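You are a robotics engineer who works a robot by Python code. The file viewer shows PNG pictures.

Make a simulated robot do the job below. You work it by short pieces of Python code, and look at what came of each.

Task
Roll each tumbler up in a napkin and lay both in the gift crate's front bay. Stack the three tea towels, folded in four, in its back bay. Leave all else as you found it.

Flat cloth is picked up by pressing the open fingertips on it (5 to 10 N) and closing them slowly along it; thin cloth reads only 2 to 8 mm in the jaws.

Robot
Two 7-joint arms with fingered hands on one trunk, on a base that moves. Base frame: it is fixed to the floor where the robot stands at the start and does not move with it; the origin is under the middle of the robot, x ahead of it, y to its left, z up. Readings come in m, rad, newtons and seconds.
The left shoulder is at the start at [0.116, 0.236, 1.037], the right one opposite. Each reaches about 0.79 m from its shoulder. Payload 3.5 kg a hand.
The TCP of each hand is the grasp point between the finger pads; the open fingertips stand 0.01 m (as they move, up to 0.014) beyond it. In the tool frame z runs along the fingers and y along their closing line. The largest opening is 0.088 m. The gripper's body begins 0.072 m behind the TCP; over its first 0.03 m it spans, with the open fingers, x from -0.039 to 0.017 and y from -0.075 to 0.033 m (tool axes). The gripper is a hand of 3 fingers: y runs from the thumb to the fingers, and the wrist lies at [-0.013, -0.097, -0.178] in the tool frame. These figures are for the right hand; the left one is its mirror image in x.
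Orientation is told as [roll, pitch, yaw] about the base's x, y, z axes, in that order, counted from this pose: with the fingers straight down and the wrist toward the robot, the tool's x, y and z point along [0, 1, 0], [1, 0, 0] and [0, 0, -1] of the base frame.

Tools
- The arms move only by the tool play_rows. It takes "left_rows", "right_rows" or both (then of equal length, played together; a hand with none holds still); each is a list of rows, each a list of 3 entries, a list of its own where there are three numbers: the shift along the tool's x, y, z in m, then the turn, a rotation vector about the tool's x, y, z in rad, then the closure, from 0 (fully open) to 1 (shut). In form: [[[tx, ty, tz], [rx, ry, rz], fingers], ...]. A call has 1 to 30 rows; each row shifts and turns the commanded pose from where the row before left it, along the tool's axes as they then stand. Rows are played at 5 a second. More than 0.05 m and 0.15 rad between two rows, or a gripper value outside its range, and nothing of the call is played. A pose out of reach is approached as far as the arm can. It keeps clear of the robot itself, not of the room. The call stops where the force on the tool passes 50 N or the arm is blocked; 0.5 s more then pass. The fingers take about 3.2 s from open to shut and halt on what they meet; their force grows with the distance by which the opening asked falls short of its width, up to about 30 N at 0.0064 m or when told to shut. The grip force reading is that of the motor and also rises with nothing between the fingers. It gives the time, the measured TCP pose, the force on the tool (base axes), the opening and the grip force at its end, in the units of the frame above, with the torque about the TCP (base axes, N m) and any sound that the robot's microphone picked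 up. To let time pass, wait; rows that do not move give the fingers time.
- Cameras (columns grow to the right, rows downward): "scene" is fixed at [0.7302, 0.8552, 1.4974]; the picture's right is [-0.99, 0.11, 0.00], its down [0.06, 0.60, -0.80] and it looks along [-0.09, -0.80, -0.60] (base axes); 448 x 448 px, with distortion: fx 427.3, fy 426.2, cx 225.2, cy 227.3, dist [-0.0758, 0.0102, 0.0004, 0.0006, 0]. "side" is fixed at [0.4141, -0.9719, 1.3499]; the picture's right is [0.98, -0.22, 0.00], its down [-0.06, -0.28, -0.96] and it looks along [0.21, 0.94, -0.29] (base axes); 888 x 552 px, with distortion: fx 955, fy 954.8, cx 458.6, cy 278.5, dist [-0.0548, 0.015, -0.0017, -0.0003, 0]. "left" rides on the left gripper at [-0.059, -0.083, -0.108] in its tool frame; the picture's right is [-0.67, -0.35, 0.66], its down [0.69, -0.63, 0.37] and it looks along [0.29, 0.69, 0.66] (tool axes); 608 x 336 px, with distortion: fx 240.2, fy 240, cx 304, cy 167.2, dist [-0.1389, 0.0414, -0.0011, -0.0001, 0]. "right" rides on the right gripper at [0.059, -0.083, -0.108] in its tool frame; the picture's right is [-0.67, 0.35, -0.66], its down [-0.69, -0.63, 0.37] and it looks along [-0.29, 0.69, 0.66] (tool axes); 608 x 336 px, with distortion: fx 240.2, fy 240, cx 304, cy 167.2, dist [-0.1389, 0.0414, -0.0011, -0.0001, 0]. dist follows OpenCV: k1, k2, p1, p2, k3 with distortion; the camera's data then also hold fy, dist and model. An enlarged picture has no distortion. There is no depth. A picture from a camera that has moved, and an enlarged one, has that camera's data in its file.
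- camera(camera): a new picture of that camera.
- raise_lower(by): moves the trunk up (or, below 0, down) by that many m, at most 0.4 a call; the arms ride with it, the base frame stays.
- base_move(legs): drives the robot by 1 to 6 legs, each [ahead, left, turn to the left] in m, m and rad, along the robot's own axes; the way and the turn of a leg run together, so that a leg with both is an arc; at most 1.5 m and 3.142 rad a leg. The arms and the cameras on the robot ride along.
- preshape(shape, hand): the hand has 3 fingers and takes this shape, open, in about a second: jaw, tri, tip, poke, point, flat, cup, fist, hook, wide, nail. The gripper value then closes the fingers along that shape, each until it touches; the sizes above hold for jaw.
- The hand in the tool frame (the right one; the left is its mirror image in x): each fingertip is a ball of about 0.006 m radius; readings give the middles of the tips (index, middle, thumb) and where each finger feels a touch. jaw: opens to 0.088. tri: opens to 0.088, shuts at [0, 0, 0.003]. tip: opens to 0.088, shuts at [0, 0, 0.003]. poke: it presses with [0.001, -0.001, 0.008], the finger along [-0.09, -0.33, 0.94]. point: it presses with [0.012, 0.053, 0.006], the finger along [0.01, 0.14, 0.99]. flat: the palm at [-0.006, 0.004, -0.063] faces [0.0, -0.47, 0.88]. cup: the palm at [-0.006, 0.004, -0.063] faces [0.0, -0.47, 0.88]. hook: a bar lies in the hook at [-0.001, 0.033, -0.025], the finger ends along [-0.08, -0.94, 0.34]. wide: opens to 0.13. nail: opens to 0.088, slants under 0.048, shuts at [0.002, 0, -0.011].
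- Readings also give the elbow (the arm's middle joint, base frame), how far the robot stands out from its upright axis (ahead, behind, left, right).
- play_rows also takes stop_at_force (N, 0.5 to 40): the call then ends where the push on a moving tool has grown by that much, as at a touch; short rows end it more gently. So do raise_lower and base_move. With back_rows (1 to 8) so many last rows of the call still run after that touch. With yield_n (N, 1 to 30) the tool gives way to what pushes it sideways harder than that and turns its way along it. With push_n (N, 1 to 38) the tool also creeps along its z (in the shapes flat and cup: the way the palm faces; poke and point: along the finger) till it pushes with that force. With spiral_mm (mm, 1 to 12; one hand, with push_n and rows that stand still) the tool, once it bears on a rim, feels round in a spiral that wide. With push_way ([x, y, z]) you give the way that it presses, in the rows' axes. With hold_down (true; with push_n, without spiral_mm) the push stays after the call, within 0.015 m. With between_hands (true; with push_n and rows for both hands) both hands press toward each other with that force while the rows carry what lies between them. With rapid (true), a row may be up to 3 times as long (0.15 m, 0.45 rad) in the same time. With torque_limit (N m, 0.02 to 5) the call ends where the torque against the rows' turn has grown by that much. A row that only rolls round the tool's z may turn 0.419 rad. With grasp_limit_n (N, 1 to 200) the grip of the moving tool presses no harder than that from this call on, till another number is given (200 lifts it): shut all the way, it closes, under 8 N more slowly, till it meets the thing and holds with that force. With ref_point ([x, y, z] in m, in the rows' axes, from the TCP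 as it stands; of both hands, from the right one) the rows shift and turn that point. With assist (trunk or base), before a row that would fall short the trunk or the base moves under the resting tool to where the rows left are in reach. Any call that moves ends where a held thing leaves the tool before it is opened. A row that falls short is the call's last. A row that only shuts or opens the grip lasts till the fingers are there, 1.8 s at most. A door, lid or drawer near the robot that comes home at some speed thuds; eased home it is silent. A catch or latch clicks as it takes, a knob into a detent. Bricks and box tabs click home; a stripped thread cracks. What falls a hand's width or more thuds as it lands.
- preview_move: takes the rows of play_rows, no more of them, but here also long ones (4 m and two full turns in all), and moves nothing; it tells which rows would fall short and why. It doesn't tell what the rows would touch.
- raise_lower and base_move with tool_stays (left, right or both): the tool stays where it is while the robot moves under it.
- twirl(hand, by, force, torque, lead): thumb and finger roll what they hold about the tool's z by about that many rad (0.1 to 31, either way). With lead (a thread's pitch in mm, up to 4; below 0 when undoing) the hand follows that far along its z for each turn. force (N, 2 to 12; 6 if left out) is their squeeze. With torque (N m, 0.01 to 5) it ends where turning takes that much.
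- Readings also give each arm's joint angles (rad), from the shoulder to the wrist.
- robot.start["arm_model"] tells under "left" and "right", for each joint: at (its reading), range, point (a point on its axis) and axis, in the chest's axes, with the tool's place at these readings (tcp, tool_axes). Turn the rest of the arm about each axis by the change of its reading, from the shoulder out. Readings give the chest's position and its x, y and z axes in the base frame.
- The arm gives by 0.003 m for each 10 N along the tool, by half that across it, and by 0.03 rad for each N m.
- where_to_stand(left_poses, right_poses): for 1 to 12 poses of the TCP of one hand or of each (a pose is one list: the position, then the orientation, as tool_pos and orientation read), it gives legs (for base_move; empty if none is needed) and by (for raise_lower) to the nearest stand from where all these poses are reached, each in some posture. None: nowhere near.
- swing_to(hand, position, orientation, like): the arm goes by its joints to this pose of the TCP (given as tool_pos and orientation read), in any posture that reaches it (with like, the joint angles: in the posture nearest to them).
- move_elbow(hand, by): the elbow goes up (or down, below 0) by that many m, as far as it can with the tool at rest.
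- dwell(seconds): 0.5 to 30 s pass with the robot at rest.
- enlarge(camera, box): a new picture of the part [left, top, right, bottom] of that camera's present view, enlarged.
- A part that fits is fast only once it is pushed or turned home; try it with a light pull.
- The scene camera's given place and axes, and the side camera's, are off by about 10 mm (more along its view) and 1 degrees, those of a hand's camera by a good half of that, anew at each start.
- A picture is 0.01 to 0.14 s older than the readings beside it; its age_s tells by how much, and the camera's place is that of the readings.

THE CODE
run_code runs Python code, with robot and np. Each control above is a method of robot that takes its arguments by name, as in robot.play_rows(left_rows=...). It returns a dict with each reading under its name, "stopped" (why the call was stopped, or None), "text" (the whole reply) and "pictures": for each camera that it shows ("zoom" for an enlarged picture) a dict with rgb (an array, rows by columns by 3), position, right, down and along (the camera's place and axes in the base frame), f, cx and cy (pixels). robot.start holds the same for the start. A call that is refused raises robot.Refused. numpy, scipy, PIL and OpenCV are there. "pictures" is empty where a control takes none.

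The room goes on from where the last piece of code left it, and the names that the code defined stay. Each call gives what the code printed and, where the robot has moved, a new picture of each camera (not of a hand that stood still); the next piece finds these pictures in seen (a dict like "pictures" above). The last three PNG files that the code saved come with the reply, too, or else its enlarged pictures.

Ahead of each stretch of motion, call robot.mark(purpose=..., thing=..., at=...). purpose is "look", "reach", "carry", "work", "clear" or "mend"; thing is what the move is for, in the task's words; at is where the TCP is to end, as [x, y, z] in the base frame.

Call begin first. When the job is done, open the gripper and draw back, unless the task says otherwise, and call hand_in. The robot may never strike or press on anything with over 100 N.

Request:
begin()

```text
The code runs in /workdir/runs/start0.
time: 0.0
left_tool_pos: [0.4452, 0.3415, 1.1141]
left_orientation: [-0.002, 0.0, 0.0]
left_contact_force: [0.0, 0.0, 0.0]
left_wrist_torque: [0.0, 0.0, 0.0]
left_gripper_width: 0.0876
left_finger_force: 0.0
left_shape: jaw
left_fingertips: [[-0.0052, 0.0487, 0.0016], [0.0087, 0.0504, 0.0031], [-0.0005, -0.0498, 0.0017]]
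left_joint angles: [1.302, 1.843, -0.222, 2.011, 2.409, -1.977, 1.356]
left_elbow: [0.168, 0.517, 1.138]
right_tool_pos: [0.3993, -0.0658, 1.1386]
right_orientation: [0.0, 0.002, 0.002]
right_contact_force: [0.0, 0.0, 0.0]
right_wrist_torque: [0.0, 0.0, 0.0]
right_gripper_width: 0.0876
right_finger_force: 0.0
right_shape: jaw
right_fingertips: [[0.006, 0.0492, 0.002], [-0.0086, 0.0499, 0.0036], [-0.0002, -0.0491, 0.0005]]
right_joint angles: [2.557, 1.107, -1.239, 2.059, -2.046, 2.101, -2.32]
right_elbow: [0.296, -0.361, 1.262]
trunk travel left (down, up): [-0.125, 0.329]
robot x, y, heading: [0.0004, 0.0008, 0.001]
stands out: [0.51, 0.24, 0.59, 0.42]
chest position: [0.0584, 0.001, 1.0388]
chest axes: [[0.9588, -0.0003, -0.2842], [0.0, 1.0, -0.001], [0.2842, 0.0009, 0.9588]]
at 0 s; pictures: scene, right, left, side
```

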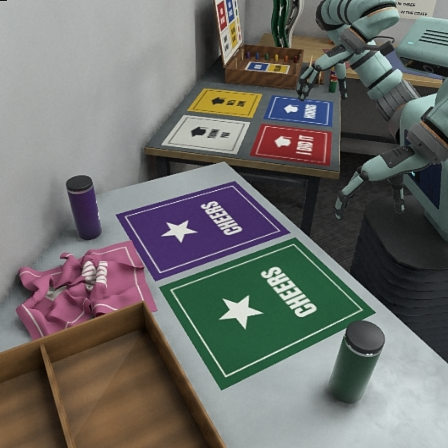

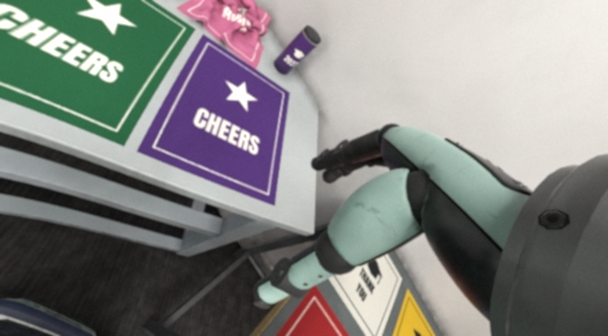

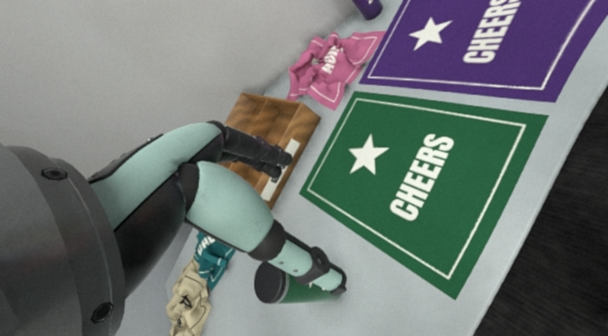

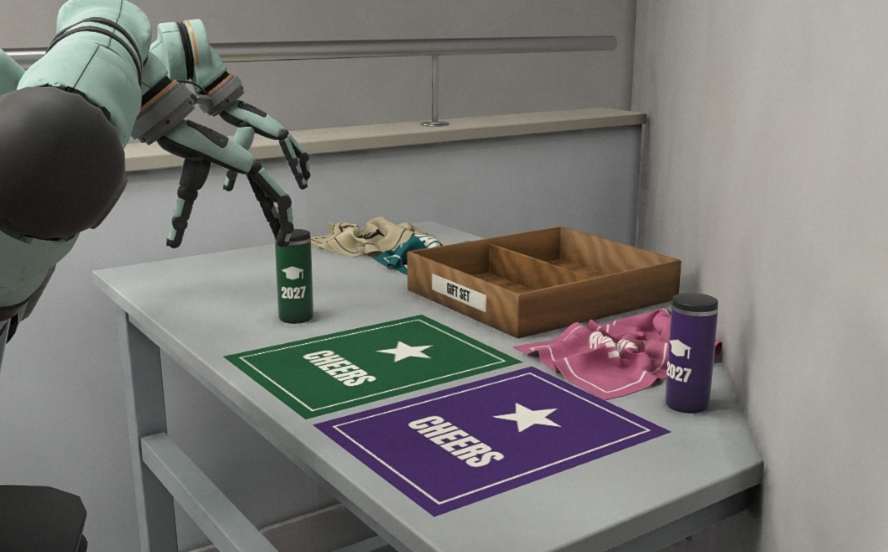

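```python
import json
s=robot.start
print(s.keys())
for k,v in s.items():
    if k not in('pictures','text'): print(k,v)
for c,p in s['pictures'].items():
    print(c,{k:(v if k!='rgb' else v.shape) for k,v in p.items()})
print([m for m in dir(robot) if not m.startswith('_')])
r=robot.enlarge(camera='side',box=[300,190,560,350])
r=robot.enlarge(camera='side',box=[480,200,780,440])
r=robot.enlarge(camera='scene',box=[0,160,200,360])
```

```text
dict_keys(['stopped', 'text', 'time', 'left_tool_pos', 'left_orientation', 'left_contact_force', 'left_wrist_torque', 'left_gripper_width', 'left_finger_force', 'left_shape', 'left_fingertips', 'left_joint angles', 'left_elbow', 'right_tool_pos', 'right_orientation', 'right_contact_force', 'right_wrist_torque', 'right_gripper_width', 'right_finger_force', 'right_shape', 'right_fingertips', 'right_joint angles', 'right_elbow', 'trunk travel left (down, up)', 'robot x, y, heading', 'stands out', 'chest position', 'chest axes', 'pictures', 'arm_model'])
stopped None
time 0.0
left_tool_pos [0.4452, 0.3415, 1.1141]
left_orientation [-0.002, 0.0, 0.0]
left_contact_force [0.0, 0.0, 0.0]
left_wrist_torque [0.0, 0.0, 0.0]
left_gripper_width 0.0876
left_finger_force 0.0
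left_shape jaw
left_fingertips [[-0.0052, 0.0487, 0.0016], [0.0087, 0.0504, 0.0031], [-0.0005, -0.0498, 0.0017]]
left_joint angles [1.302, 1.843, -0.222, 2.011, 2.409, -1.977, 1.356]
left_elbow [0.168, 0.517, 1.138]
right_tool_pos [0.3993, -0.0658, 1.1386]
right_orientation [0.0, 0.002, 0.002]
right_contact_force [0.0, 0.0, 0.0]
right_wrist_torque [0.0, 0.0, 0.0]
right_gripper_width 0.0876
right_finger_force 0.0
right_shape jaw
right_fingertips [[0.006, 0.0492, 0.002], [-0.0086, 0.0499, 0.0036], [-0.0002, -0.0491, 0.0005]]
right_joint angles [2.557, 1.107, -1.239, 2.059, -2.046, 2.101, -2.32]
right_elbow [0.296, -0.361, 1.262]
trunk travel left (down, up) [-0.125, 0.329]
robot x, y, heading [0.0004, 0.0008, 0.001]
stands out [0.51, 0.24, 0.59, 0.42]
chest position [0.0584, 0.001, 1.0388]
chest axes [[0.9588, -0.0003, -0.2842], [0.0, 1.0, -0.001], [0.2842, 0.0009, 0.9588]]
arm_model {'left': {'at': [1.30184, 1.84324, -0.22166, 2.00992, 2.40943, -1.97711, 1.35577], 'range': [[-1.15192, 2.96706], [-0.40143, 2.56563], [-2.56563, 2.56563], [0.03491, 2.51327], [-2.86234, 2.86234], [-2.86234, 2.86234], [-3.00197, 3.00197]], 'point': [[0.0362, 0.172, 0.0006], [0.0553, 0.2351, 0.0147], [0.0576, 0.3215, 0.0408], [0.0764, 0.5155, 0.1262], [0.1206, 0.4779, 0.2026], [0.201, 0.3518, 0.3268], [0.2453, 0.3519, 0.2942]], 'axis': [[0.0013, -0.9551, -0.2964], [0.2627, -0.2857, 0.9216], [-0.0253, -0.9569, -0.2894], [0.8832, 0.1143, -0.4549], [-0.4132, 0.6486, -0.6392], [-0.9039, -0.1848, -0.3857], [-0.8058, -0.0009, 0.5922]], 'slides': [False, False, False, False, False, False, False], 'tcp': [0.3448, 0.3393, 0.1843], 'tool_axes': [[-0.0004, 1.0, 0.0009], [0.9579, 0.0002, 0.2872], [0.2872, 0.001, -0.9579]]}, 'right': {'at': [2.55708, 1.10602, -1.23901, 2.06019, -2.04622, 2.10103, -2.31867],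 'range': [[-1.15192, 2.96706], [-0.40143, 2.56563], [-2.56563, 2.56563], [0.03491, 2.51327], [-2.86234, 2.86234], [-2.86234, 2.86234], [-3.00197, 3.00197]], 'point': [[0.0363, -0.174, 0.0003], [0.0471, -0.2306, 0.0352], [0.0814, -0.2776, 0.1043], [0.1644, -0.3626, 0.2808], [0.1675, -0.2737, 0.3167], [0.1504, -0.0811, 0.3365], [0.1947, -0.081, 0.3039]], 'axis': [[-0.0007, -0.9556, 0.2946], [0.8358, -0.1623, -0.5245], [0.3796, -0.5193, 0.7657], [-0.9194, -0.1197, 0.3746], [-0.0877, 0.991, 0.1016], [0.0253, 0.5898, -0.8072], [0.8052, 0.0018, -0.5931]], 'slides': [False, False, False, False, False, False, False], 'tcp': [0.2941, -0.068, 0.1938], 'tool_axes': [[-0.0015, 1.0, 0.0009], [0.9582, 0.0012, 0.2861], [0.2861, 0.0013, -0.9582]]}}
scene {'position': array([0.7302, 0.8552, 1.4974]), 'right': array([-0.9942,  0.1077,  0.    ]), 'down': array([ 0.0647,  0.597 , -0.7996]), 'along': array([-0.0861, -0.795 , -0.6005]), 'f': 427.3, 'cx': 225.2, 'cy': 227.3, 'fy': 426.2, 'dist': array([-0.0758,  0.0102,  0.0004,  0.0006,  0.    ]), 'model': 'radial', 'age_s': 0.13, 'rgb': (448, 448, 3)}
right {'position': array([ 0.3155, -0.0045,  1.2456]), 'right': array([ 0.3516, -0.668 ,  0.656 ]), 'down': array([-0.6278, -0.688 , -0.3641]), 'along': array([ 0.6945, -0.2838, -0.6611]), 'f': 240.2, 'cx': 304.0, 'cy': 167.2, 'fy': 240.0, 'dist': array([-1.389e-01,  4.140e-02, -1.100e-03, -1.000e-04,  0.000e+00]), 'model': 'radial', 'age_s': 0.113, 'rgb': (336, 608, 3)}
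left {'position': array([0.3627, 0.282 , 1.2225]), 'right': array([-0.3473, -0.6717, -0.6544]), 'down': array([-0.631 ,  0.6836, -0.3668]), 'along': array([ 0.6937,  0.2855, -0.6612]), 'f': 240.2, 'cx': 304.0, 'cy': 167.2, 'fy': 240.0, 'dist': array([-1.389e-01,  4.140e-02, -1.100e-03, -1.000e-04,  0.000e+00]), 'model': 'radial', 'age_s': 0.105, 'rgb': (336, 608, 3)}
side {'position': array([ 0.4141, -0.9719,  1.3499]), 'right': array([ 0.9756, -0.2194,  0.    ]), 'down': array([-0.0626, -0.2784, -0.9584]), 'along': array([ 0.2102,  0.9351, -0.2854]), 'f': 955.0, 'cx': 458.6, 'cy': 278.5, 'fy': 954.8, 'dist': array([-0.0548,  0.015 , -0.0017, -0.0003,  0.    ]), 'model': 'radial', 'age_s': 0.126, 'rgb': (552, 888, 3)}
['Refused', 'start']
at 0 s; pictures: 002_zoom.png, 003_zoom.png, 004_zoom.png
```

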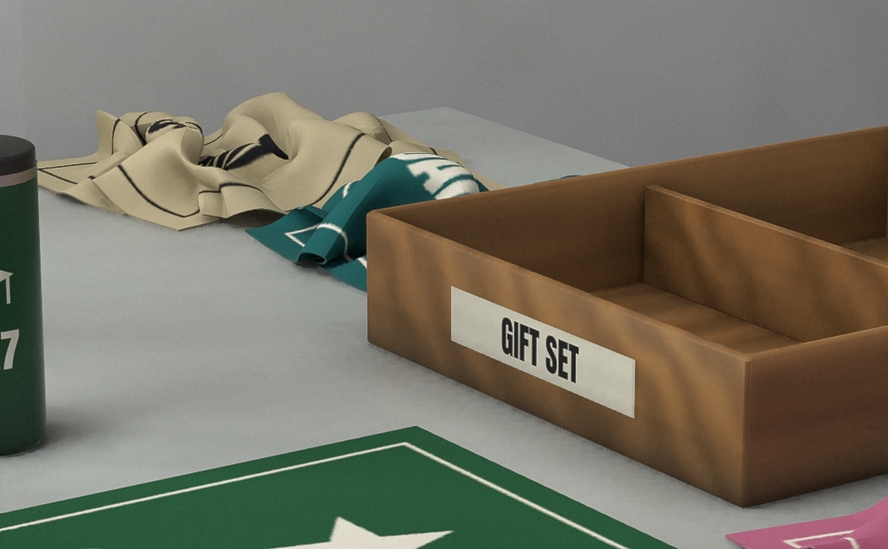

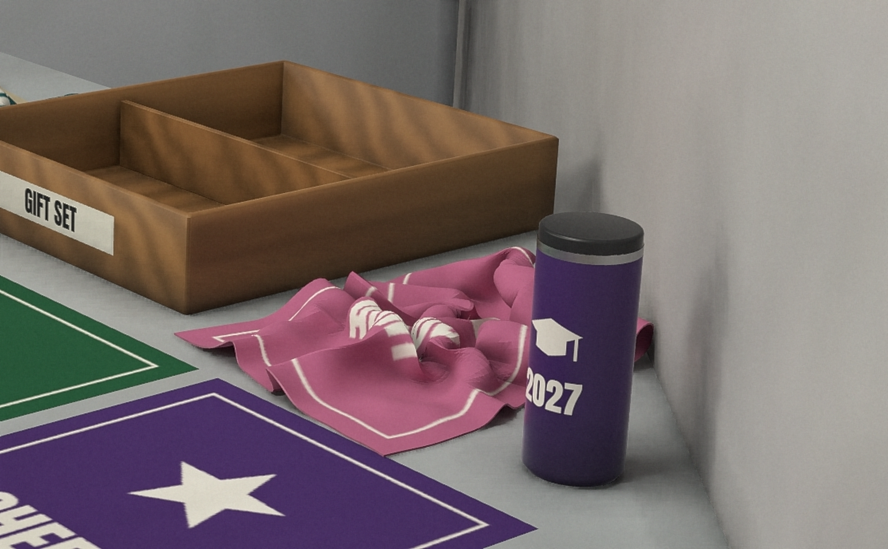

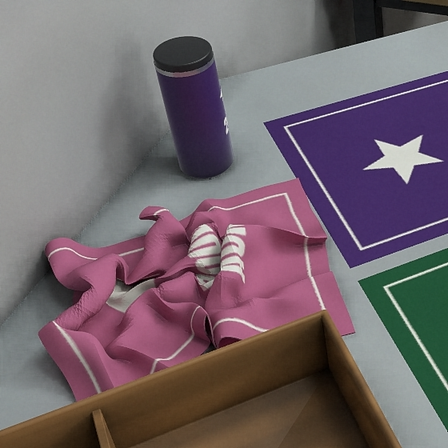

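```python
import cv2, os
from PIL import Image
from scipy.spatial.transform import Rotation as Rot
from scipy.optimize import least_squares
np.set_printoptions(precision=4,suppress=True,linewidth=150)
def KD(p):
    K=np.array([[p['f'],0,p['cx']],[0,p.get('fy',p['f']),p['cy']],[0,0,1.]])
    D=np.array(p.get('dist',np.zeros(5)),float)
    return K,D
def Rcam(p):
    R=np.array([p['right'],p['down'],p['along']],float)
    u,_,vt=np.linalg.svd(R); return u@vt
def proj(p,P):
    P=np.atleast_2d(np.array(P,float)); K,D=KD(p)
    c=(P-p['position'])@Rcam(p).T
    x=c[:,0]/c[:,2]; y=c[:,1]/c[:,2]; r2=x*x+y*y
    f=1+D[0]*r2+D[1]*r2**2+D[4]*r2**3
    xd=x*f+2*D[2]*x*y+D[3]*(r2+2*x*x); yd=y*f+D[2]*(r2+2*y*y)+2*D[3]*x*y
    return np.stack([xd*K[0,0]+K[0,2],yd*K[1,1]+K[1,2]],1)
def ray(p,uv):
    K,D=KD(p); uv=np.array(uv,float).reshape(-1,1,2)
    n=cv2.undistortPointsIter(uv,K,D,None,None,(cv2.TERM_CRITERIA_COUNT|cv2.TERM_CRITERIA_EPS,100,1e-9)).reshape(-1,2)
    d=np.c_[n,np.ones(len(n))]@Rcam(p)
    return d/np.linalg.norm(d,axis=1)[:,None]
def onz(p,uv,z):
    d=ray(p,uv); t=(z-p['position'][2])/d[:,2]
    return p['position']+d*t[:,None]
def tri(obs):
    A=np.zeros((3,3));b=np.zeros(3)
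    for p,uv in obs:
        d=ray(p,uv)[0]; M=np.eye(3)-np.outer(d,d); A+=M;b+=M@p['position']
    X=np.linalg.solve(A,b)
    return X,[float(np.linalg.norm(proj(p,X)[0]-uv)) for p,uv in obs]
def crop(p,box,name,k=4,grid=20):
    l,t,r,b=box
    im=cv2.resize(np.ascontiguousarray(p['rgb'][t:b,l:r]),None,fx=k,fy=k,interpolation=cv2.INTER_CUBIC)
    if grid:
        for x in range((l//grid+1)*grid,r,grid):
            X=int((x-l+.5)*k); cv2.line(im,(X,0),(X,8),(255,255,0),1); cv2.putText(im,str(x),(X-12,20),0,.38,(255,255,0),1)
        for y in range((t//grid+1)*grid,b,grid):
            Y=int((y-t+.5)*k); cv2.line(im,(0,Y),(8,Y),(255,255,0),1); cv2.putText(im,str(y),(10,Y+4),0,.38,(255,255,0),1)
    Image.fromarray(im).save(name)
S0=robot.start['pictures']
pts={
 'g_nl':{'scene':(376,313),'side':(224,356),'left':(456,299)},
 'g_fl':{'scene':(221,390),'side':(423,314),'left':(300,193)},
 'g_fr':{'scene':(159,286),'side':(523,362),'left':(355,91),'right':(197,26)},
 'g_nr':{'scene':(298,238),'side':(305,419),'left':(549,114),'right':(124,145)},
 'p_nl':{'scene':(293,235),'side':(313,424),'left':(556,102),'right':(138,151)},
 'p_fl':{'scene':(156,282),'side':(529,365),'left':(358,84),'right':(203,34)},
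 'p_fr':{'scene':(116,214),'side':(671,432),'right':(290,91)},
 'p_nr':{'scene':(233,181),'side':(435,517),'right':(275,205)},
}
for k,o in pts.items():
    print(k,*tri([(S0[c],np.array(uv,float)) for c,uv in o.items()]))
```

```text
g_nl [0.3749 0.3362 0.8638] [3.542349384811881, 7.41429149835185, 9.725856415867783]
g_fl [0.6872 0.4669 0.8623] [5.8594213286545, 7.019629007033597, 3.54260748300296]
g_fr [0.787  0.2312 0.8671] [9.233762013336095, 11.408943207259291, 4.24505504143315, 2.022272226534471]
g_nr [0.4734 0.0987 0.8672] [4.613380128472987, 10.42032303819064, 14.682955356179935, 3.4202559394088965]
p_nl [0.4813 0.0816 0.8655] [3.9096550648475956, 9.204165419711408, 13.934384379547627, 2.2942371961853505]
p_fl [0.7927 0.215  0.8653] [8.875858633576538, 10.772474158930256, 5.019474239533647, 2.8873523729667325]
p_fr [ 0.8934 -0.0294  0.8688] [9.855368774443377, 13.863325185176247, 4.262547788050279]
p_nr [ 0.5828 -0.1645  0.8693] [7.351221813491201, 13.223964097583133, 6.30362988508229]
at 0 s; pictures: none, as the robot has not moved
```

```python
import time
crop(S0['left'],[140,0,400,336],'a.png',k=3)
crop(S0['right'],[100,0,360,260],'b.png',k=3)
crop(S0['scene'],[0,140,448,448],'c.png',k=2)
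```

```text
at 0 s; pictures: a.png, b.png, c.png
```

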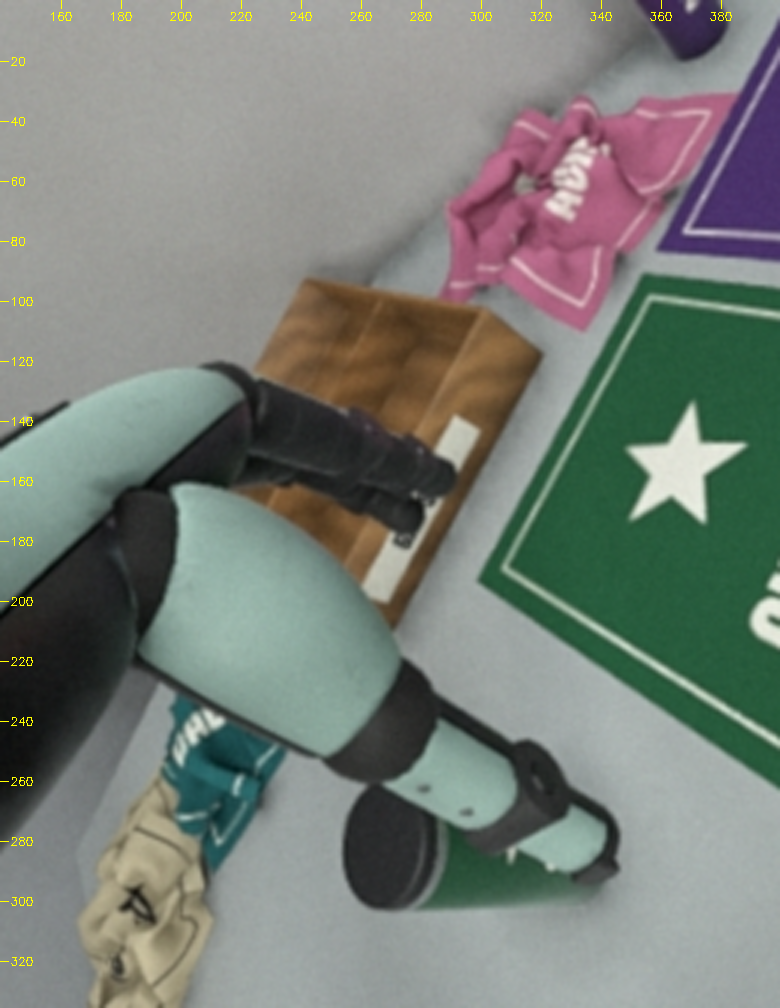

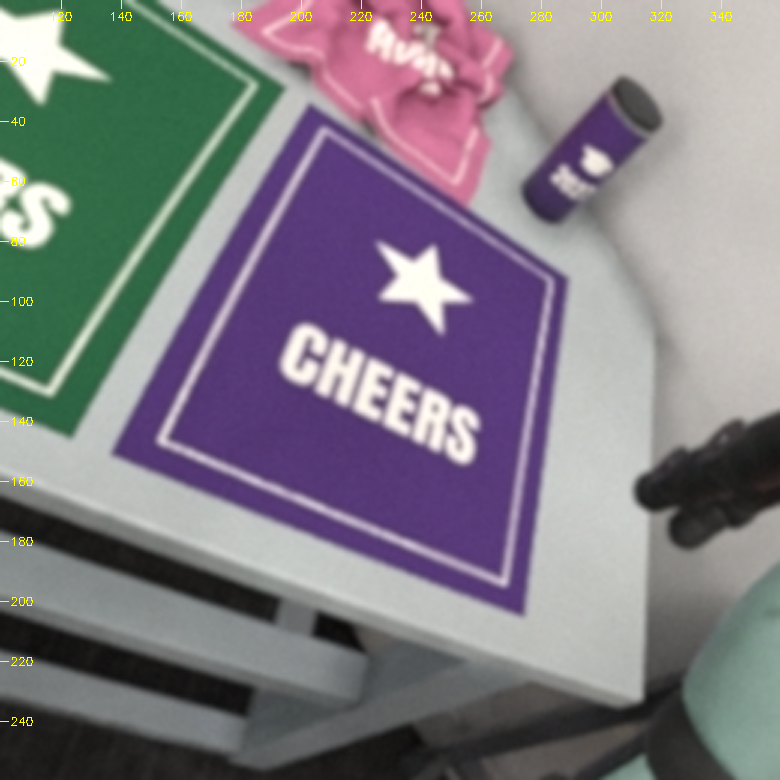

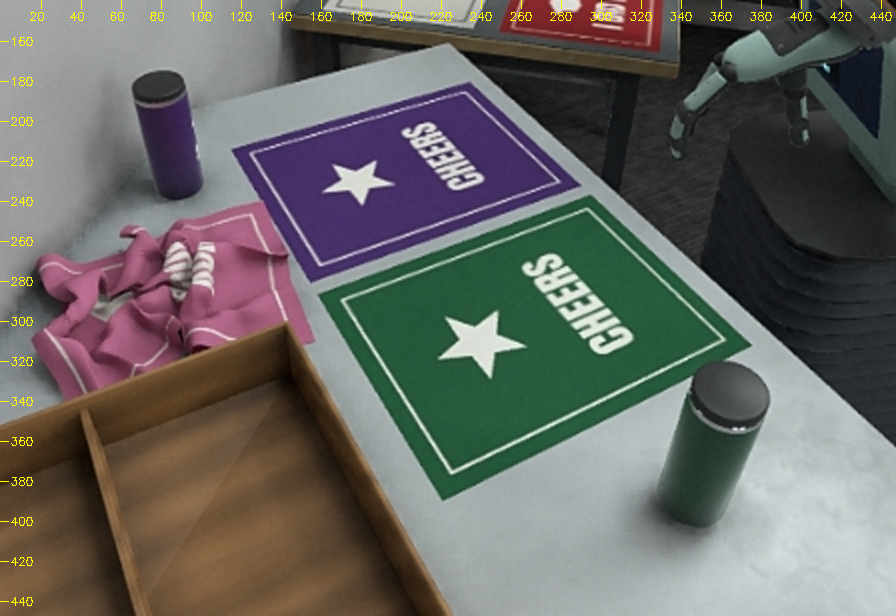

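```python
from scipy.ndimage import map_coordinates
def undist(p,uv):
    K,D=KD(p); uv=np.array(uv,float).reshape(-1,1,2)
    return cv2.undistortPointsIter(uv,K,D,None,None,(3,100,1e-9)).reshape(-1,2)
def dist_(p,n):
    K,D=KD(p); n=np.atleast_2d(n); x,y=n[:,0],n[:,1]; r2=x*x+y*y
    f=1+D[0]*r2+D[1]*r2**2
    xd=x*f+2*D[2]*x*y+D[3]*(r2+2*x*x); yd=y*f+D[2]*(r2+2*y*y)+2*D[3]*x*y
    return np.stack([xd*K[0,0]+K[0,2],yd*K[1,1]+K[1,2]],1)
def fit_edge(p,a,b,w=2.5):
    img=p['rgb'].astype(float).mean(2); H,W=img.shape
    na,nb=undist(p,[a,b]); out=[]
    for t in np.linspace(.08,.92,50):
        q=dist_(p,na+(nb-na)*t)[0]; q2=dist_(p,na+(nb-na)*(t+.01))[0]
        d=(q2-q)/np.linalg.norm(q2-q); n=np.array([-d[1],d[0]])
        if not(4<q[0]<W-4 and 4<q[1]<H-4): continue
        s=np.arange(-w,w+.01,.1); P=q+s[:,None]*n
        v=map_coordinates(img,[P[:,1],P[:,0]],order=3,mode='nearest')
        g=np.gradient(v)*fit_edge.sign*np.sign(n@(q-fit_edge.c))
        i=np.argmax(g); out.append(P[i])
    N=undist(p,out)
    for _ in range(3):
        m=N.mean(0); u,sv,vt=np.linalg.svd(N-m); nn=vt[1]; e=(N-m)@nn
        N=N[np.abs(e)<=max(2*e.std(),1e-5)]
    return np.r_[nn,-nn@m]
fit_edge.sign=1
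def quad(p,cs):
    cs=np.array(cs,float); fit_edge.c=cs.mean(0)
    for it in range(2):
        L=[fit_edge(p,cs[i],cs[(i+1)%4]) for i in range(4)]
        o=[]
        for i in range(4):
            x=np.cross(L[i-1],L[i]); o.append(dist_(p,x[:2]/x[2])[0])
        cs=np.array(o)
    return cs
obs={}
for nm in 'gp':
    names=[nm+'_'+k for k in('nl','fl','fr','nr')]
    for c in S0:
        if all(c in pts[n] for n in names):
            q=quad(S0[c],[pts[n][c] for n in names])
            for n,uv in zip(names,q): obs.setdefault(n,{})[c]=uv
obs['g_fr']['right']=np.array([194.3,28.8]);obs['g_nr']['right']=np.array([123.6,145.3])
obs['p_fl']['left']=np.array([358.3,83.0]);obs['p_nl']['left']=np.array([555.5,101.5])
for k,o in obs.items(): print(k,{c:v.round(1) for c,v in o.items()})
crop(S0['side'],[200,200,560,440],'a.png',k=3)
crop(S0['side'],[500,200,800,500],'b.png',k=3)
crop(S0['left'],[400,0,608,336],'c.png',k=3)
```

```text
g_nl {'scene': array([375.6, 312.3]), 'left': array([454.8, 299.9]), 'side': array([222.3, 355.9])}
g_fl {'scene': array([220.8, 390. ]), 'left': array([298.3, 193.2]), 'side': array([421.5, 314.1])}
g_fr {'scene': array([158.2, 286.7]), 'left': array([354. ,  90.5]), 'side': array([523. , 361.9]), 'right': array([194.3,  28.8])}
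g_nr {'scene': array([295. , 236.8]), 'left': array([548.5, 114.8]), 'side': array([304.9, 418.9]), 'right': array([123.6, 145.3])}
p_nl {'scene': array([290.3, 232.5]), 'right': array([136.4, 150.9]), 'side': array([311.9, 424.2]), 'left': array([555.5, 101.5])}
p_fl {'scene': array([154.7, 280.9]), 'right': array([202.6,  34. ]), 'side': array([531.3, 365.8]), 'left': array([358.3,  83. ])}
p_fr {'scene': array([115. , 214.2]), 'right': array([289. ,  92.6]), 'side': array([671.4, 431.5])}
p_nr {'scene': array([234.4, 180.5]), 'right': array([273.9, 205.1]), 'side': array([433.6, 516.4])}
at 0 s; pictures: a.png, b.png, c.png
```

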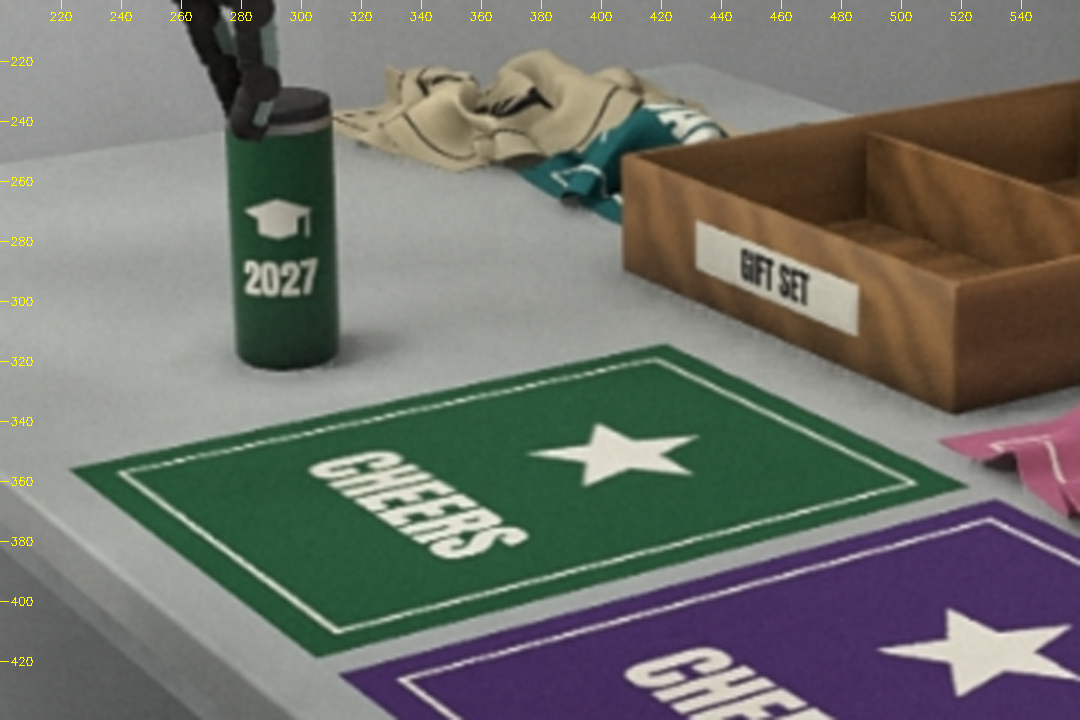

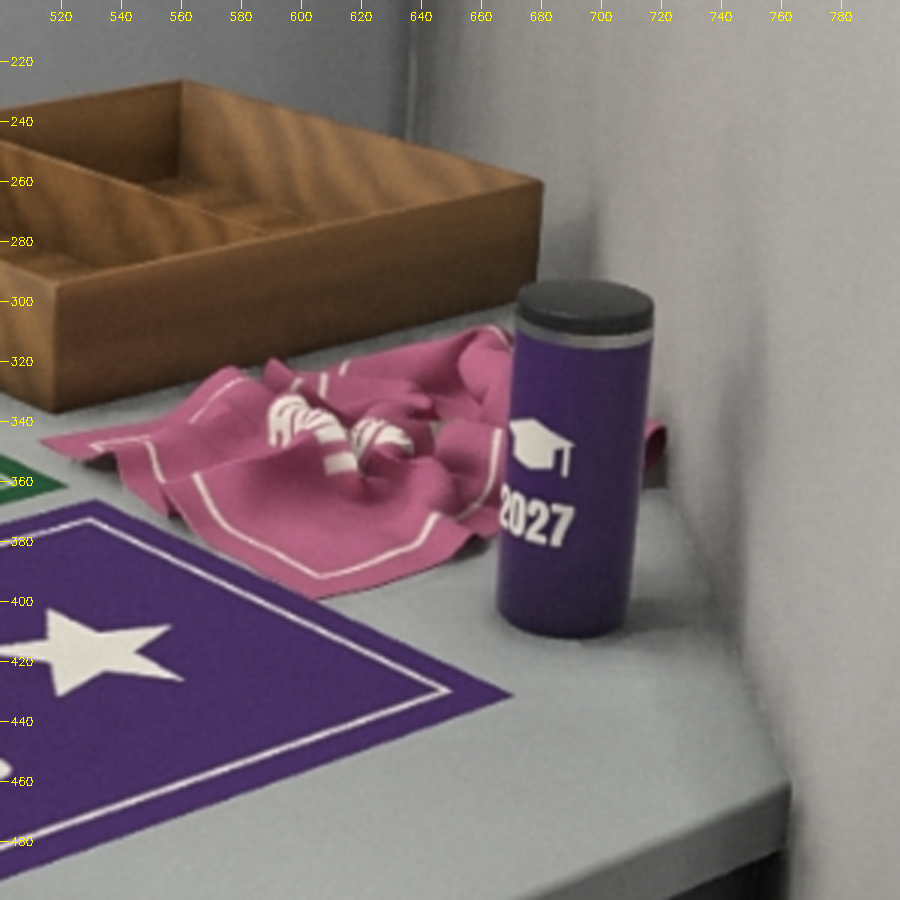

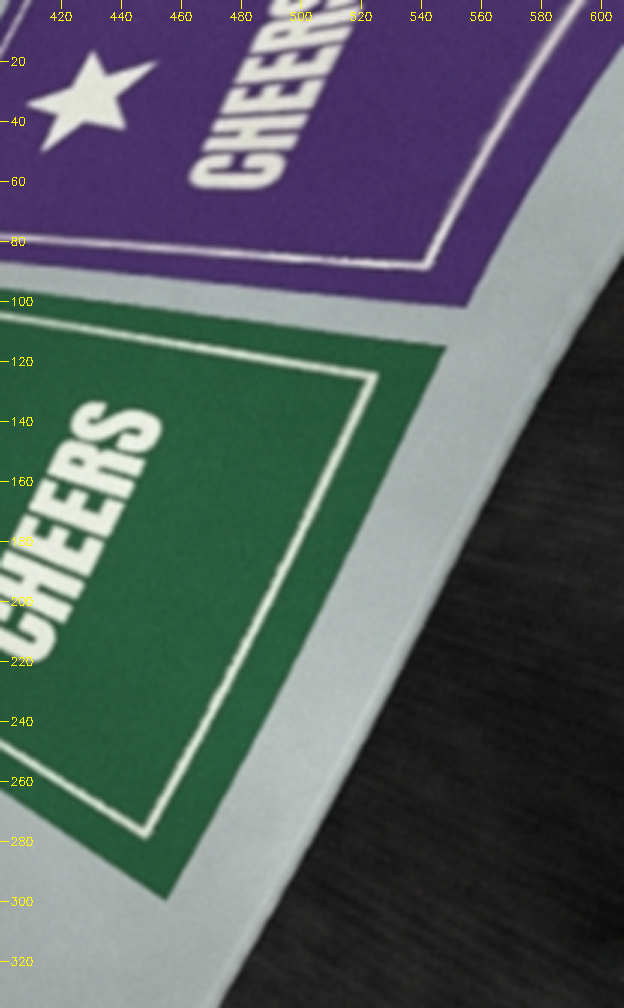

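```python
R0=np.array([[0,1,0],[1,0,0],[0,0,-1.]]).T
def Rtool(o): return Rot.from_euler('xyz',o).as_matrix()@R0
def ori(R): return Rot.from_matrix(R@R0.T).as_euler('xyz')
def tips(s,h): return np.array(s[h+'_tool_pos'])+np.array(s[h+'_fingertips'])@Rtool(s[h+'_orientation']).T
for h in('left','right'):
    T=tips(robot.start,h)
    for c in S0:
        print(h,c,proj(S0[c],T).round(1).tolist())
z1=robot.enlarge(camera='side',box=[150,120,330,260])['pictures']['zoom']
z2=robot.enlarge(camera='scene',box=[320,150,420,250])['pictures']['zoom']
z3=robot.enlarge(camera='scene',box=[280,40,360,120])['pictures']['zoom']
for z in(z1,z2,z3):
    print({k:(v if k!='rgb' else v.shape) for k,v in z.items()})
    for h in('left','right'): print(h,proj(z,tips(robot.start,h)).round(0).tolist())
```

```text
left scene [[339.8, 216.3], [341.5, 222.3], [400.3, 214.2]]
left right [[-2261.0, -2863.6], [-2984.6, -3701.0], [-282397.1, -232947.0]]
left left [[290.5, 160.1], [279.4, 171.9], [347.2, 290.1]]
left side [[306.1, 175.1], [306.7, 174.4], [232.8, 177.6]]
right scene [[304.7, 107.0], [302.6, 105.3], [345.1, 104.0]]
right right [[320.1, 159.5], [331.1, 172.9], [268.9, 289.3]]
right left [[18423765.2, -18420279.3], [47420569.5, -47277465.8], [-110021.9, 74997.9]]
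right side [[286.2, 225.0], [287.8, 230.1], [180.9, 230.2]]
{'position': array([ 0.4141, -0.9719,  1.3499]), 'right': array([ 0.9756, -0.2194,  0.    ]), 'down': array([-0.0626, -0.2784, -0.9584]), 'along': array([ 0.2102,  0.9351, -0.2854]), 'f': 3724.3, 'cx': 1300.3, 'cy': 621.1, 'age_s': 0.126, 'rgb': (549, 888, 3)}
left [[705.0, 218.0], [707.0, 215.0], [417.0, 227.0]]
right [[627.0, 412.0], [633.0, 432.0], [213.0, 432.0]]
{'position': array([0.7302, 0.8552, 1.4974]), 'right': array([-0.9942,  0.1077,  0.    ]), 'down': array([ 0.0647,  0.597 , -0.7996]), 'along': array([-0.0861, -0.795 , -0.6005]), 'f': 1857.2, 'cx': -413.7, 'cy': 345.3, 'age_s': 0.13, 'rgb': (448, 448, 3)}
left [[87.0, 297.0], [94.0, 323.0], [357.0, 288.0]]
right [[-65.0, -184.0], [-74.0, -191.0], [114.0, -199.0]]
{'position': array([0.7302, 0.8552, 1.4974]), 'right': array([-0.9942,  0.1077,  0.    ]), 'down': array([ 0.0647,  0.597 , -0.7996]), 'along': array([-0.0861, -0.795 , -0.6005]), 'f': 2283.0, 'cx': -291.4, 'cy': 1026.3, 'age_s': 0.13, 'rgb': (448, 448, 3)}
left [[324.0, 967.0], [333.0, 999.0], [656.0, 955.0]]
right [[137.0, 376.0], [126.0, 367.0], [357.0, 357.0]]
at 0 s; pictures: 005_zoom.png, 006_zoom.png, 007_zoom.png
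```

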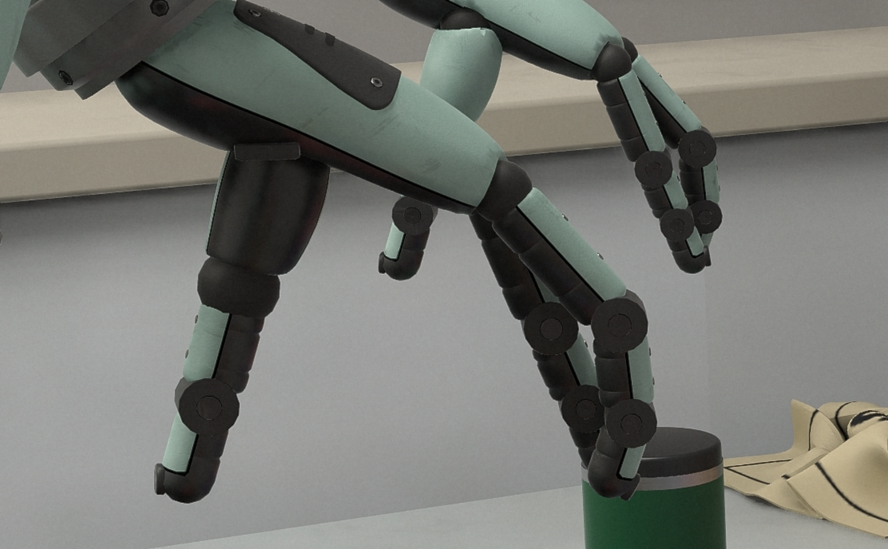

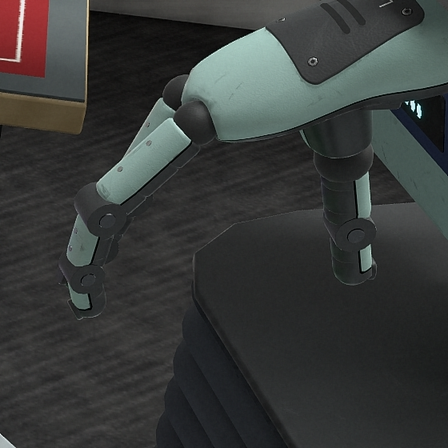

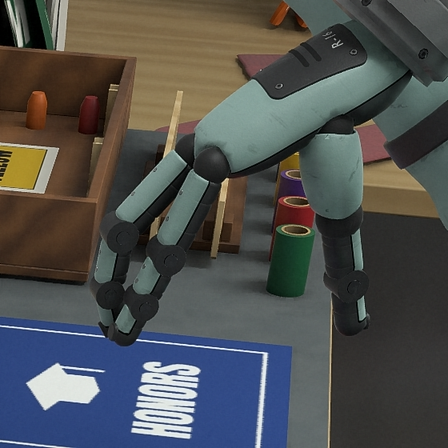

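```python
TL=tips(robot.start,'left');TR=tips(robot.start,'right')
known=[('side',z1,(188,481),TR[2]),('side',z1,(611,476),TR[1]),('side',z1,(401,261),TL[2]),('side',z1,(690,254),TL[0]),
       ('scene',z2,(353,267),TL[2]),('scene',z2,(88,300),TL[1]),('scene',z3,(352,319),TR[2]),('scene',z3,(124,329),TR[0])]
obs['c_nr_top']={'side':(518,294.5),'scene':(143,300.8),'left':(301.5,102.8)}
obs['c_nr_bot']={'side':(518,337.2),'left':(320.3,117.8)}
obs['c_fr_top']={'side':(680.5,260.2),'left':(241,92.5)}
obs['gstar_top']={'side':(432.7,344.5),'scene':(218.6,320),'left':(347.8,149.5)}
obs['pstar_top']={'side':(557.7,408),'scene':(160,236.5),'right':(245.5,80.8),'left':(408.3,34.5)}
obs['tab_nr']={'scene':(224,160.8),'right':(314,234)}
CORR={c:np.zeros(6) for c in S0}
def cc(p,cam,corr=None):
    x=CORR[cam] if corr is None else corr
    q=dict(p); R=Rcam(p)
    q['position']=np.array(p['position'])+x[:3]@R
    R2=Rot.from_rotvec(x[3:]).as_matrix()@R
    q['right'],q['down'],q['along']=R2
    return q
names=list(obs); cams=list(S0)
X0=np.array([tri([(S0[c],np.array(uv,float)) for c,uv in obs[n].items()])[0] for n in names])
flat=[i for i,n in enumerate(names) if n[:2] in('g_','p_') or 'star' in n or n in('c_nr_bot','tab_nr')]
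def res(v,show=False):
    C={c:v[6*i:6*i+6] for i,c in enumerate(cams)}; zt=v[24]; X=v[25:].reshape(-1,3); r=[]
    for c in cams:
        s=(0.007,0.012) if c in('scene','side') else (0.004,0.007)
        r+=list(C[c][:3]/s[0])+list(C[c][3:]/s[1])
    for i,n in enumerate(names):
        for c,uv in obs[n].items():
            e=proj(cc(S0[c],c,C[c]),X[i])[0]-uv
            if show: print(n,c,e.round(1))
            r+=list(e/(0.5 if n[:2] in('g_','p_') else 1.2))
        if i in flat: r.append((X[i,2]-zt)/(0.0007 if n[:2] in('g_','p_') else .003))
    for c,z,uv,P in known:
        e=proj(cc(z,c,C[c]),P)[0]-uv
        if show: print('tip',c,e.round(1))
        r+=list(e/5)
    return np.array(r)
sol=least_squares(res,np.r_[np.zeros(24),.866,X0.ravel()],loss='soft_l1')
res(sol.x,True)
for i,c in enumerate(cams): CORR[c]=sol.x[6*i:6*i+6]; print(c,CORR[c])
print('zt',sol.x[24]); XP=dict(zip(names,sol.x[25:].reshape(-1,3)))
for n in names: print(n,XP[n])
for a,b in[('nl','fl'),('fl','fr'),('fr','nr'),('nr','nl')]:
    for nm in 'gp':
        d=XP[nm+'_'+b]-XP[nm+'_'+a]; print(nm,a,b,np.linalg.norm(d).round(4),np.degrees(np.arctan2(d[1],d[0])).round(2))
```

```text
g_nl scene [0.2 0.2]
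g_nl left [ 0.1 -0.1]
g_nl side [ 0.1 -0.1]
g_fl scene [-0.  -0.1]
g_fl left [-0.1 -0.1]
g_fl side [-0.1 -0. ]
g_fr scene [-0.   0.2]
g_fr left [ 0.1 -0.1]
g_fr side [-0.2 -0.1]
g_fr right [ 0.6 -0.1]
g_nr scene [0.1 0.1]
g_nr left [0.1 0. ]
g_nr side [ 0.3 -0.1]
g_nr right [-0.1  0.1]
p_nl scene [-0.  -0.2]
p_nl right [-0.  0.]
p_nl side [0.2 0.1]
p_nl left [0.1 0.2]
p_fl scene [ 0.1 -0.2]
p_fl right [-0.1 -0.1]
p_fl side [0.1 0.1]
p_fl left [-0.1  0. ]
p_fr scene [-0.  0.]
p_fr right [ 0.1 -0.2]
p_fr side [-0.   0.1]
p_nr scene [0.1 0.1]
p_nr right [-0.  0.]
p_nr side [0. 0.]
c_nr_top side [0.2 0. ]
c_nr_top scene [ 0.2 -0. ]
c_nr_top left [-0.1  0.1]
c_nr_bot side [-0.   0.2]
c_nr_bot left [-0.1  0. ]
c_fr_top side [-0.  0.]
c_fr_top left [-0.1 -0. ]
gstar_top side [-0.5 -0. ]
gstar_top scene [-0.4  0.1]
gstar_top left [-0.1 -0.3]
pstar_top side [ 0.1 -0.1]
pstar_top scene [-0.3 -0.5]
pstar_top right [-1.2  0.4]
pstar_top left [-0.2 -0.2]
tab_nr scene [ 0.3 -0.3]
tab_nr right [ 0.1 -0.2]
tip side [-1.4 -6.9]
tip side [-2.3  0.3]
tip side [-1.5  1.6]
tip side [-2.1  1.1]
tip scene [-2.  -0.4]
tip scene [-2.7 -0.7]
tip scene [-4.3 -1.7]
tip scene [0.4 2.8]
scene [-0.0044 -0.0002  0.0156  0.017  -0.0175  0.0139]
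right [ 0.0028 -0.0002 -0.0054 -0.0067 -0.0078 -0.006 ]
left [ 0.0045  0.0019 -0.0096 -0.0026  0.001  -0.0057]
side [ 0.0042 -0.0055  0.0024 -0.0071 -0.0018  0.0065]
zt 0.8694898305566756
g_nl [0.3727 0.342  0.8695]
g_fl [0.6849 0.473  0.8693]
g_fr [0.7853 0.2347 0.8693]
g_nr [0.4733 0.1032 0.8696]
p_nl [0.4802 0.0855 0.8697]
p_fl [0.7923 0.2166 0.8695]
p_fr [ 0.8928 -0.0218  0.8695]
p_nr [ 0.5807 -0.1529  0.8696]
c_nr_top [0.8049 0.3324 0.9374]
c_nr_bot [0.8063 0.3322 0.87  ]
c_fr_top [1.1311 0.4698 0.9366]
gstar_top [0.6744 0.3298 0.8692]
pstar_top [0.7831 0.0724 0.8693]
tab_nr [ 0.5959 -0.2694  0.8687]
g nl fl 0.3385 22.76
p nl fl 0.3385 22.79
g fl fr 0.2586 -67.14
p fl fr 0.2587 -67.13
g fr nr 0.3386 -157.15
p fr nr 0.3385 -157.23
g nr nl 0.2591 112.84
p nr nl 0.2586 112.86
at 0 s; pictures: none, as the robot has not moved
```

```python
TH=np.radians(22.82); RT=Rot.from_euler('z',TH).as_matrix(); ZT=0.868
def B(u,v=None,w=None):
    P=np.array(u,float) if v is None else np.array([u,v,w],float)
    return P@RT.T+[0,0,ZT]
def T(P): return (np.array(P,float)-[0,0,ZT])@RT
def ortho(p,ur=(0.35,1.3),vr=(-0.55,1.05),w=0.001,res=0.0016,name=None,grid=0.1):
    us=np.arange(ur[1],ur[0],-res); vs=np.arange(vr[1],vr[0],-res)
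    U,V=np.meshgrid(us,vs,indexing='ij'); P=B(np.stack([U.ravel(),V.ravel(),np.full(U.size,w)],1))
    c=(P-p['position'])@Rcam(p).T; ok=(c[:,2]>0.02)&(np.hypot(c[:,0],c[:,1])/np.maximum(c[:,2],1e-3)<1.9)
    uv=proj(p,P); uv[~ok]=-10
    im=cv2.remap(np.ascontiguousarray(p['rgb']),uv[:,0].reshape(U.shape).astype('f4'),uv[:,1].reshape(U.shape).astype('f4'),cv2.INTER_CUBIC)
    if grid:
        ov=im.copy()
        for u in np.arange(np.ceil(ur[0]/grid)*grid,ur[1],grid):
            y=int(round((ur[1]-u)/res)); cv2.line(ov,(0,y),(im.shape[1],y),(255,255,0),1); cv2.putText(im,'%.2f'%u,(2,y-2),0,.4,(255,255,0),1);cv2.putText(ov,'%.2f'%u,(2,y-2),0,.4,(255,255,0),1)
        for v in np.arange(np.ceil(vr[0]/grid)*grid,vr[1],grid):
            x=int(round((vr[1]-v)/res)); cv2.line(ov,(x,0),(x,im.shape[0]),(255,255,0),1); cv2.putText(im,'%.2f'%v,(x+2,12),0,.4,(255,255,0),1);cv2.putText(ov,'%.2f'%v,(x+2,12),0,.4,(255,255,0),1)
        im=cv2.addWeighted(im,.7,ov,.3,0)
    if name: Image.fromarray(im).save(name)
    return im
C0={c:cc(S0[c],c) for c in S0}
ortho(C0['scene'],name='a.png');ortho(C0['side'],name='b.png');ortho(C0['left'],name='c.png')
for n in XP: print(n,T(XP[n]))
sd=C0['side']
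print('crate top',T(onz(sd,[(407.5,251.3),(560.3,226.5),(680.5,260.2),(518,294.5),(489,243.7),(592,278)],0.937)))
print('crate scene',T(onz(C0['scene'],[(42,345),(143,300.8)],0.935)))
print('table',T(onz(sd,[(92,271),(432,220.5),(762,461),(745,415),(700,330),(530,552)],ZT)))
```

```text
g_nl [0.4761 0.1707 0.0015]
g_fl [0.8147 0.1703 0.0013]
g_fr [ 0.8148 -0.0883  0.0013]
g_nr [ 0.4762 -0.0884  0.0016]
p_nl [ 0.4758 -0.1075  0.0017]
p_fl [ 0.8143 -0.1077  0.0015]
p_fr [ 0.8145 -0.3664  0.0015]
p_nr [ 0.476  -0.3661  0.0016]
c_nr_top [ 0.8708 -0.0058  0.0694]
c_nr_bot [ 0.872  -0.0066  0.002 ]
c_fr_top [ 1.2248 -0.0056  0.0686]
gstar_top [0.7495 0.0424 0.0012]
pstar_top [ 0.7499 -0.237   0.0013]
tab_nr [ 0.4448 -0.4794  0.0007]
crate top [[ 0.8732  0.3028  0.069 ]
 [ 1.2216  0.2986  0.069 ]
 [ 1.2239 -0.0064  0.069 ]
 [ 0.8717 -0.0044  0.069 ]
 [ 1.0237  0.2668  0.069 ]
 [ 1.0241 -0.0015  0.069 ]]
crate scene [[ 1.0443  0.006   0.067 ]
 [ 0.8706 -0.0081  0.067 ]]
table [[ 0.4462  0.734   0.    ]
 [ 1.2151  0.7345  0.    ]
 [ 0.8424 -0.4757 -0.    ]
 [ 0.9276 -0.3845 -0.    ]
 [ 1.1301 -0.1372 -0.    ]
 [ 0.5146 -0.4676  0.    ]]
at 0 s; pictures: a.png, b.png, c.png
```

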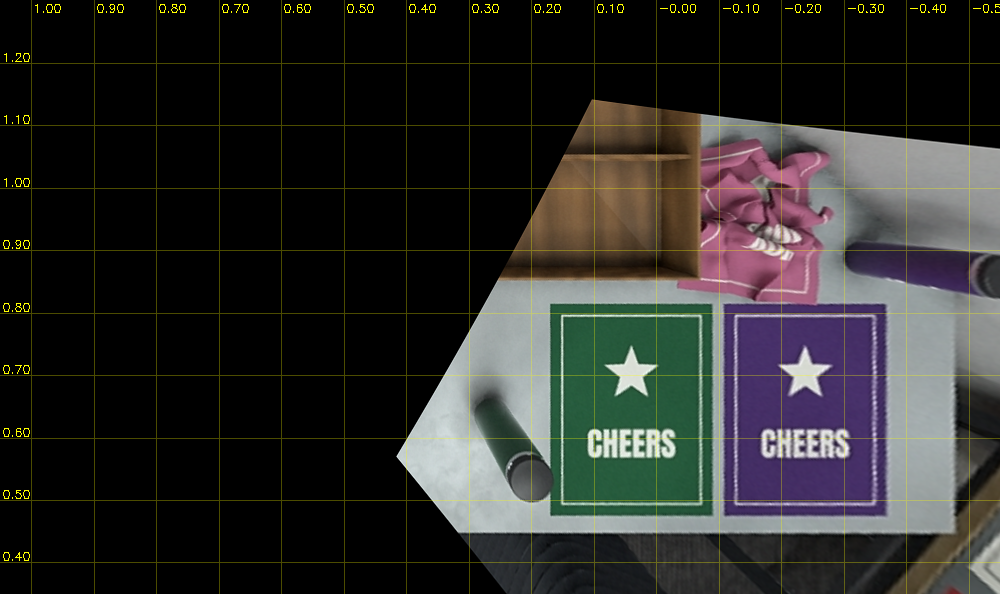

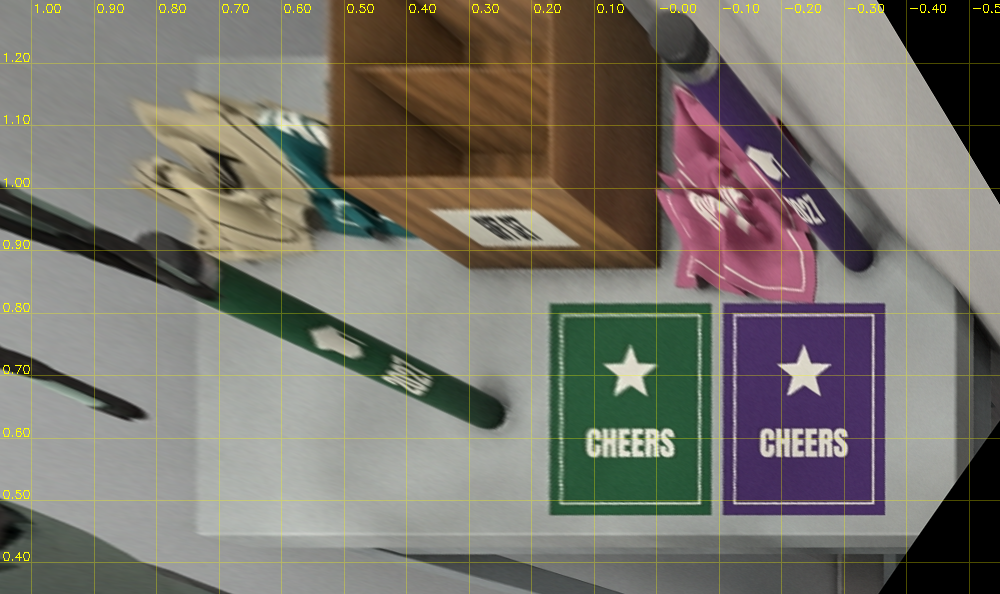

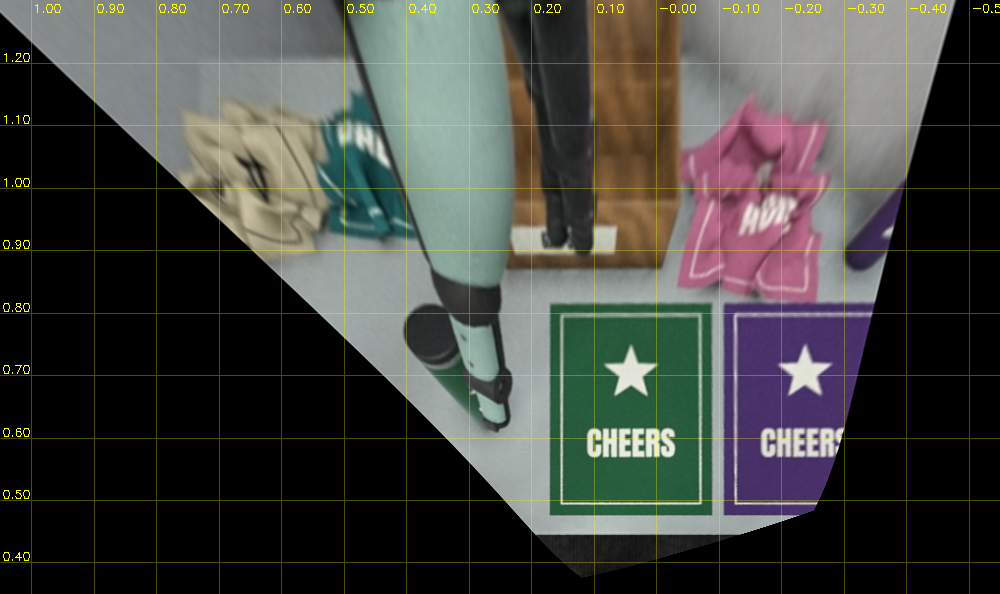

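```python
zs={}
zs['gs']=robot.enlarge(camera='side',box=[230,215,370,335])['pictures']['zoom']
zs['ps']=robot.enlarge(camera='side',box=[620,280,780,425])['pictures']['zoom']
zs['gc']=robot.enlarge(camera='scene',box=[305,310,405,410])['pictures']['zoom']
def RTt(yaw=0,pitch=0,roll=0):
    # tool rotation in base; yaw in table frame (deg); pitch>0: fingers point forward (tool y); roll about tool y
    return RT@Rot.from_euler('z',yaw,degrees=True).as_matrix()@Rot.from_euler('y',-pitch,degrees=True).as_matrix()@Rot.from_euler('x',roll,degrees=True).as_matrix()@R0
def pose(u,v,w,yaw=0,pitch=0,roll=0): return list(B(u,v,w))+list(ori(RTt(yaw,pitch,roll)))
for P in [pose(0.96,0.15,0.035),pose(1.13,0.15,0.02),pose(1.13,0.15,0.02,pitch=30),pose(1.2,0.15,0.02,pitch=30),pose(1.2,0.15,0.02,pitch=0)]:
    try:
        r=robot.where_to_stand(right_poses=[P]); print(r['text'])
    except robot.Refused as e: print('ref',e)
print(r)
```

```text
legs: [[0.15, 0.075, 0.0], [0.0, 0.0, 1.571]]
by: 0.0
legs: None
by: None
legs: [[0.15, 0.075, 0.0], [0.0, 0.0, 1.571]]
by: -0.1
legs: None
by: None
legs: None
by: None
{'stopped': None, 'text': 'legs: None\nby: None', 'legs': None, 'by': None, 'pictures': {}}
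at 0 s; pictures: scene, side, 008_zoom.png, 009_zoom.png, 010_zoom.png
```

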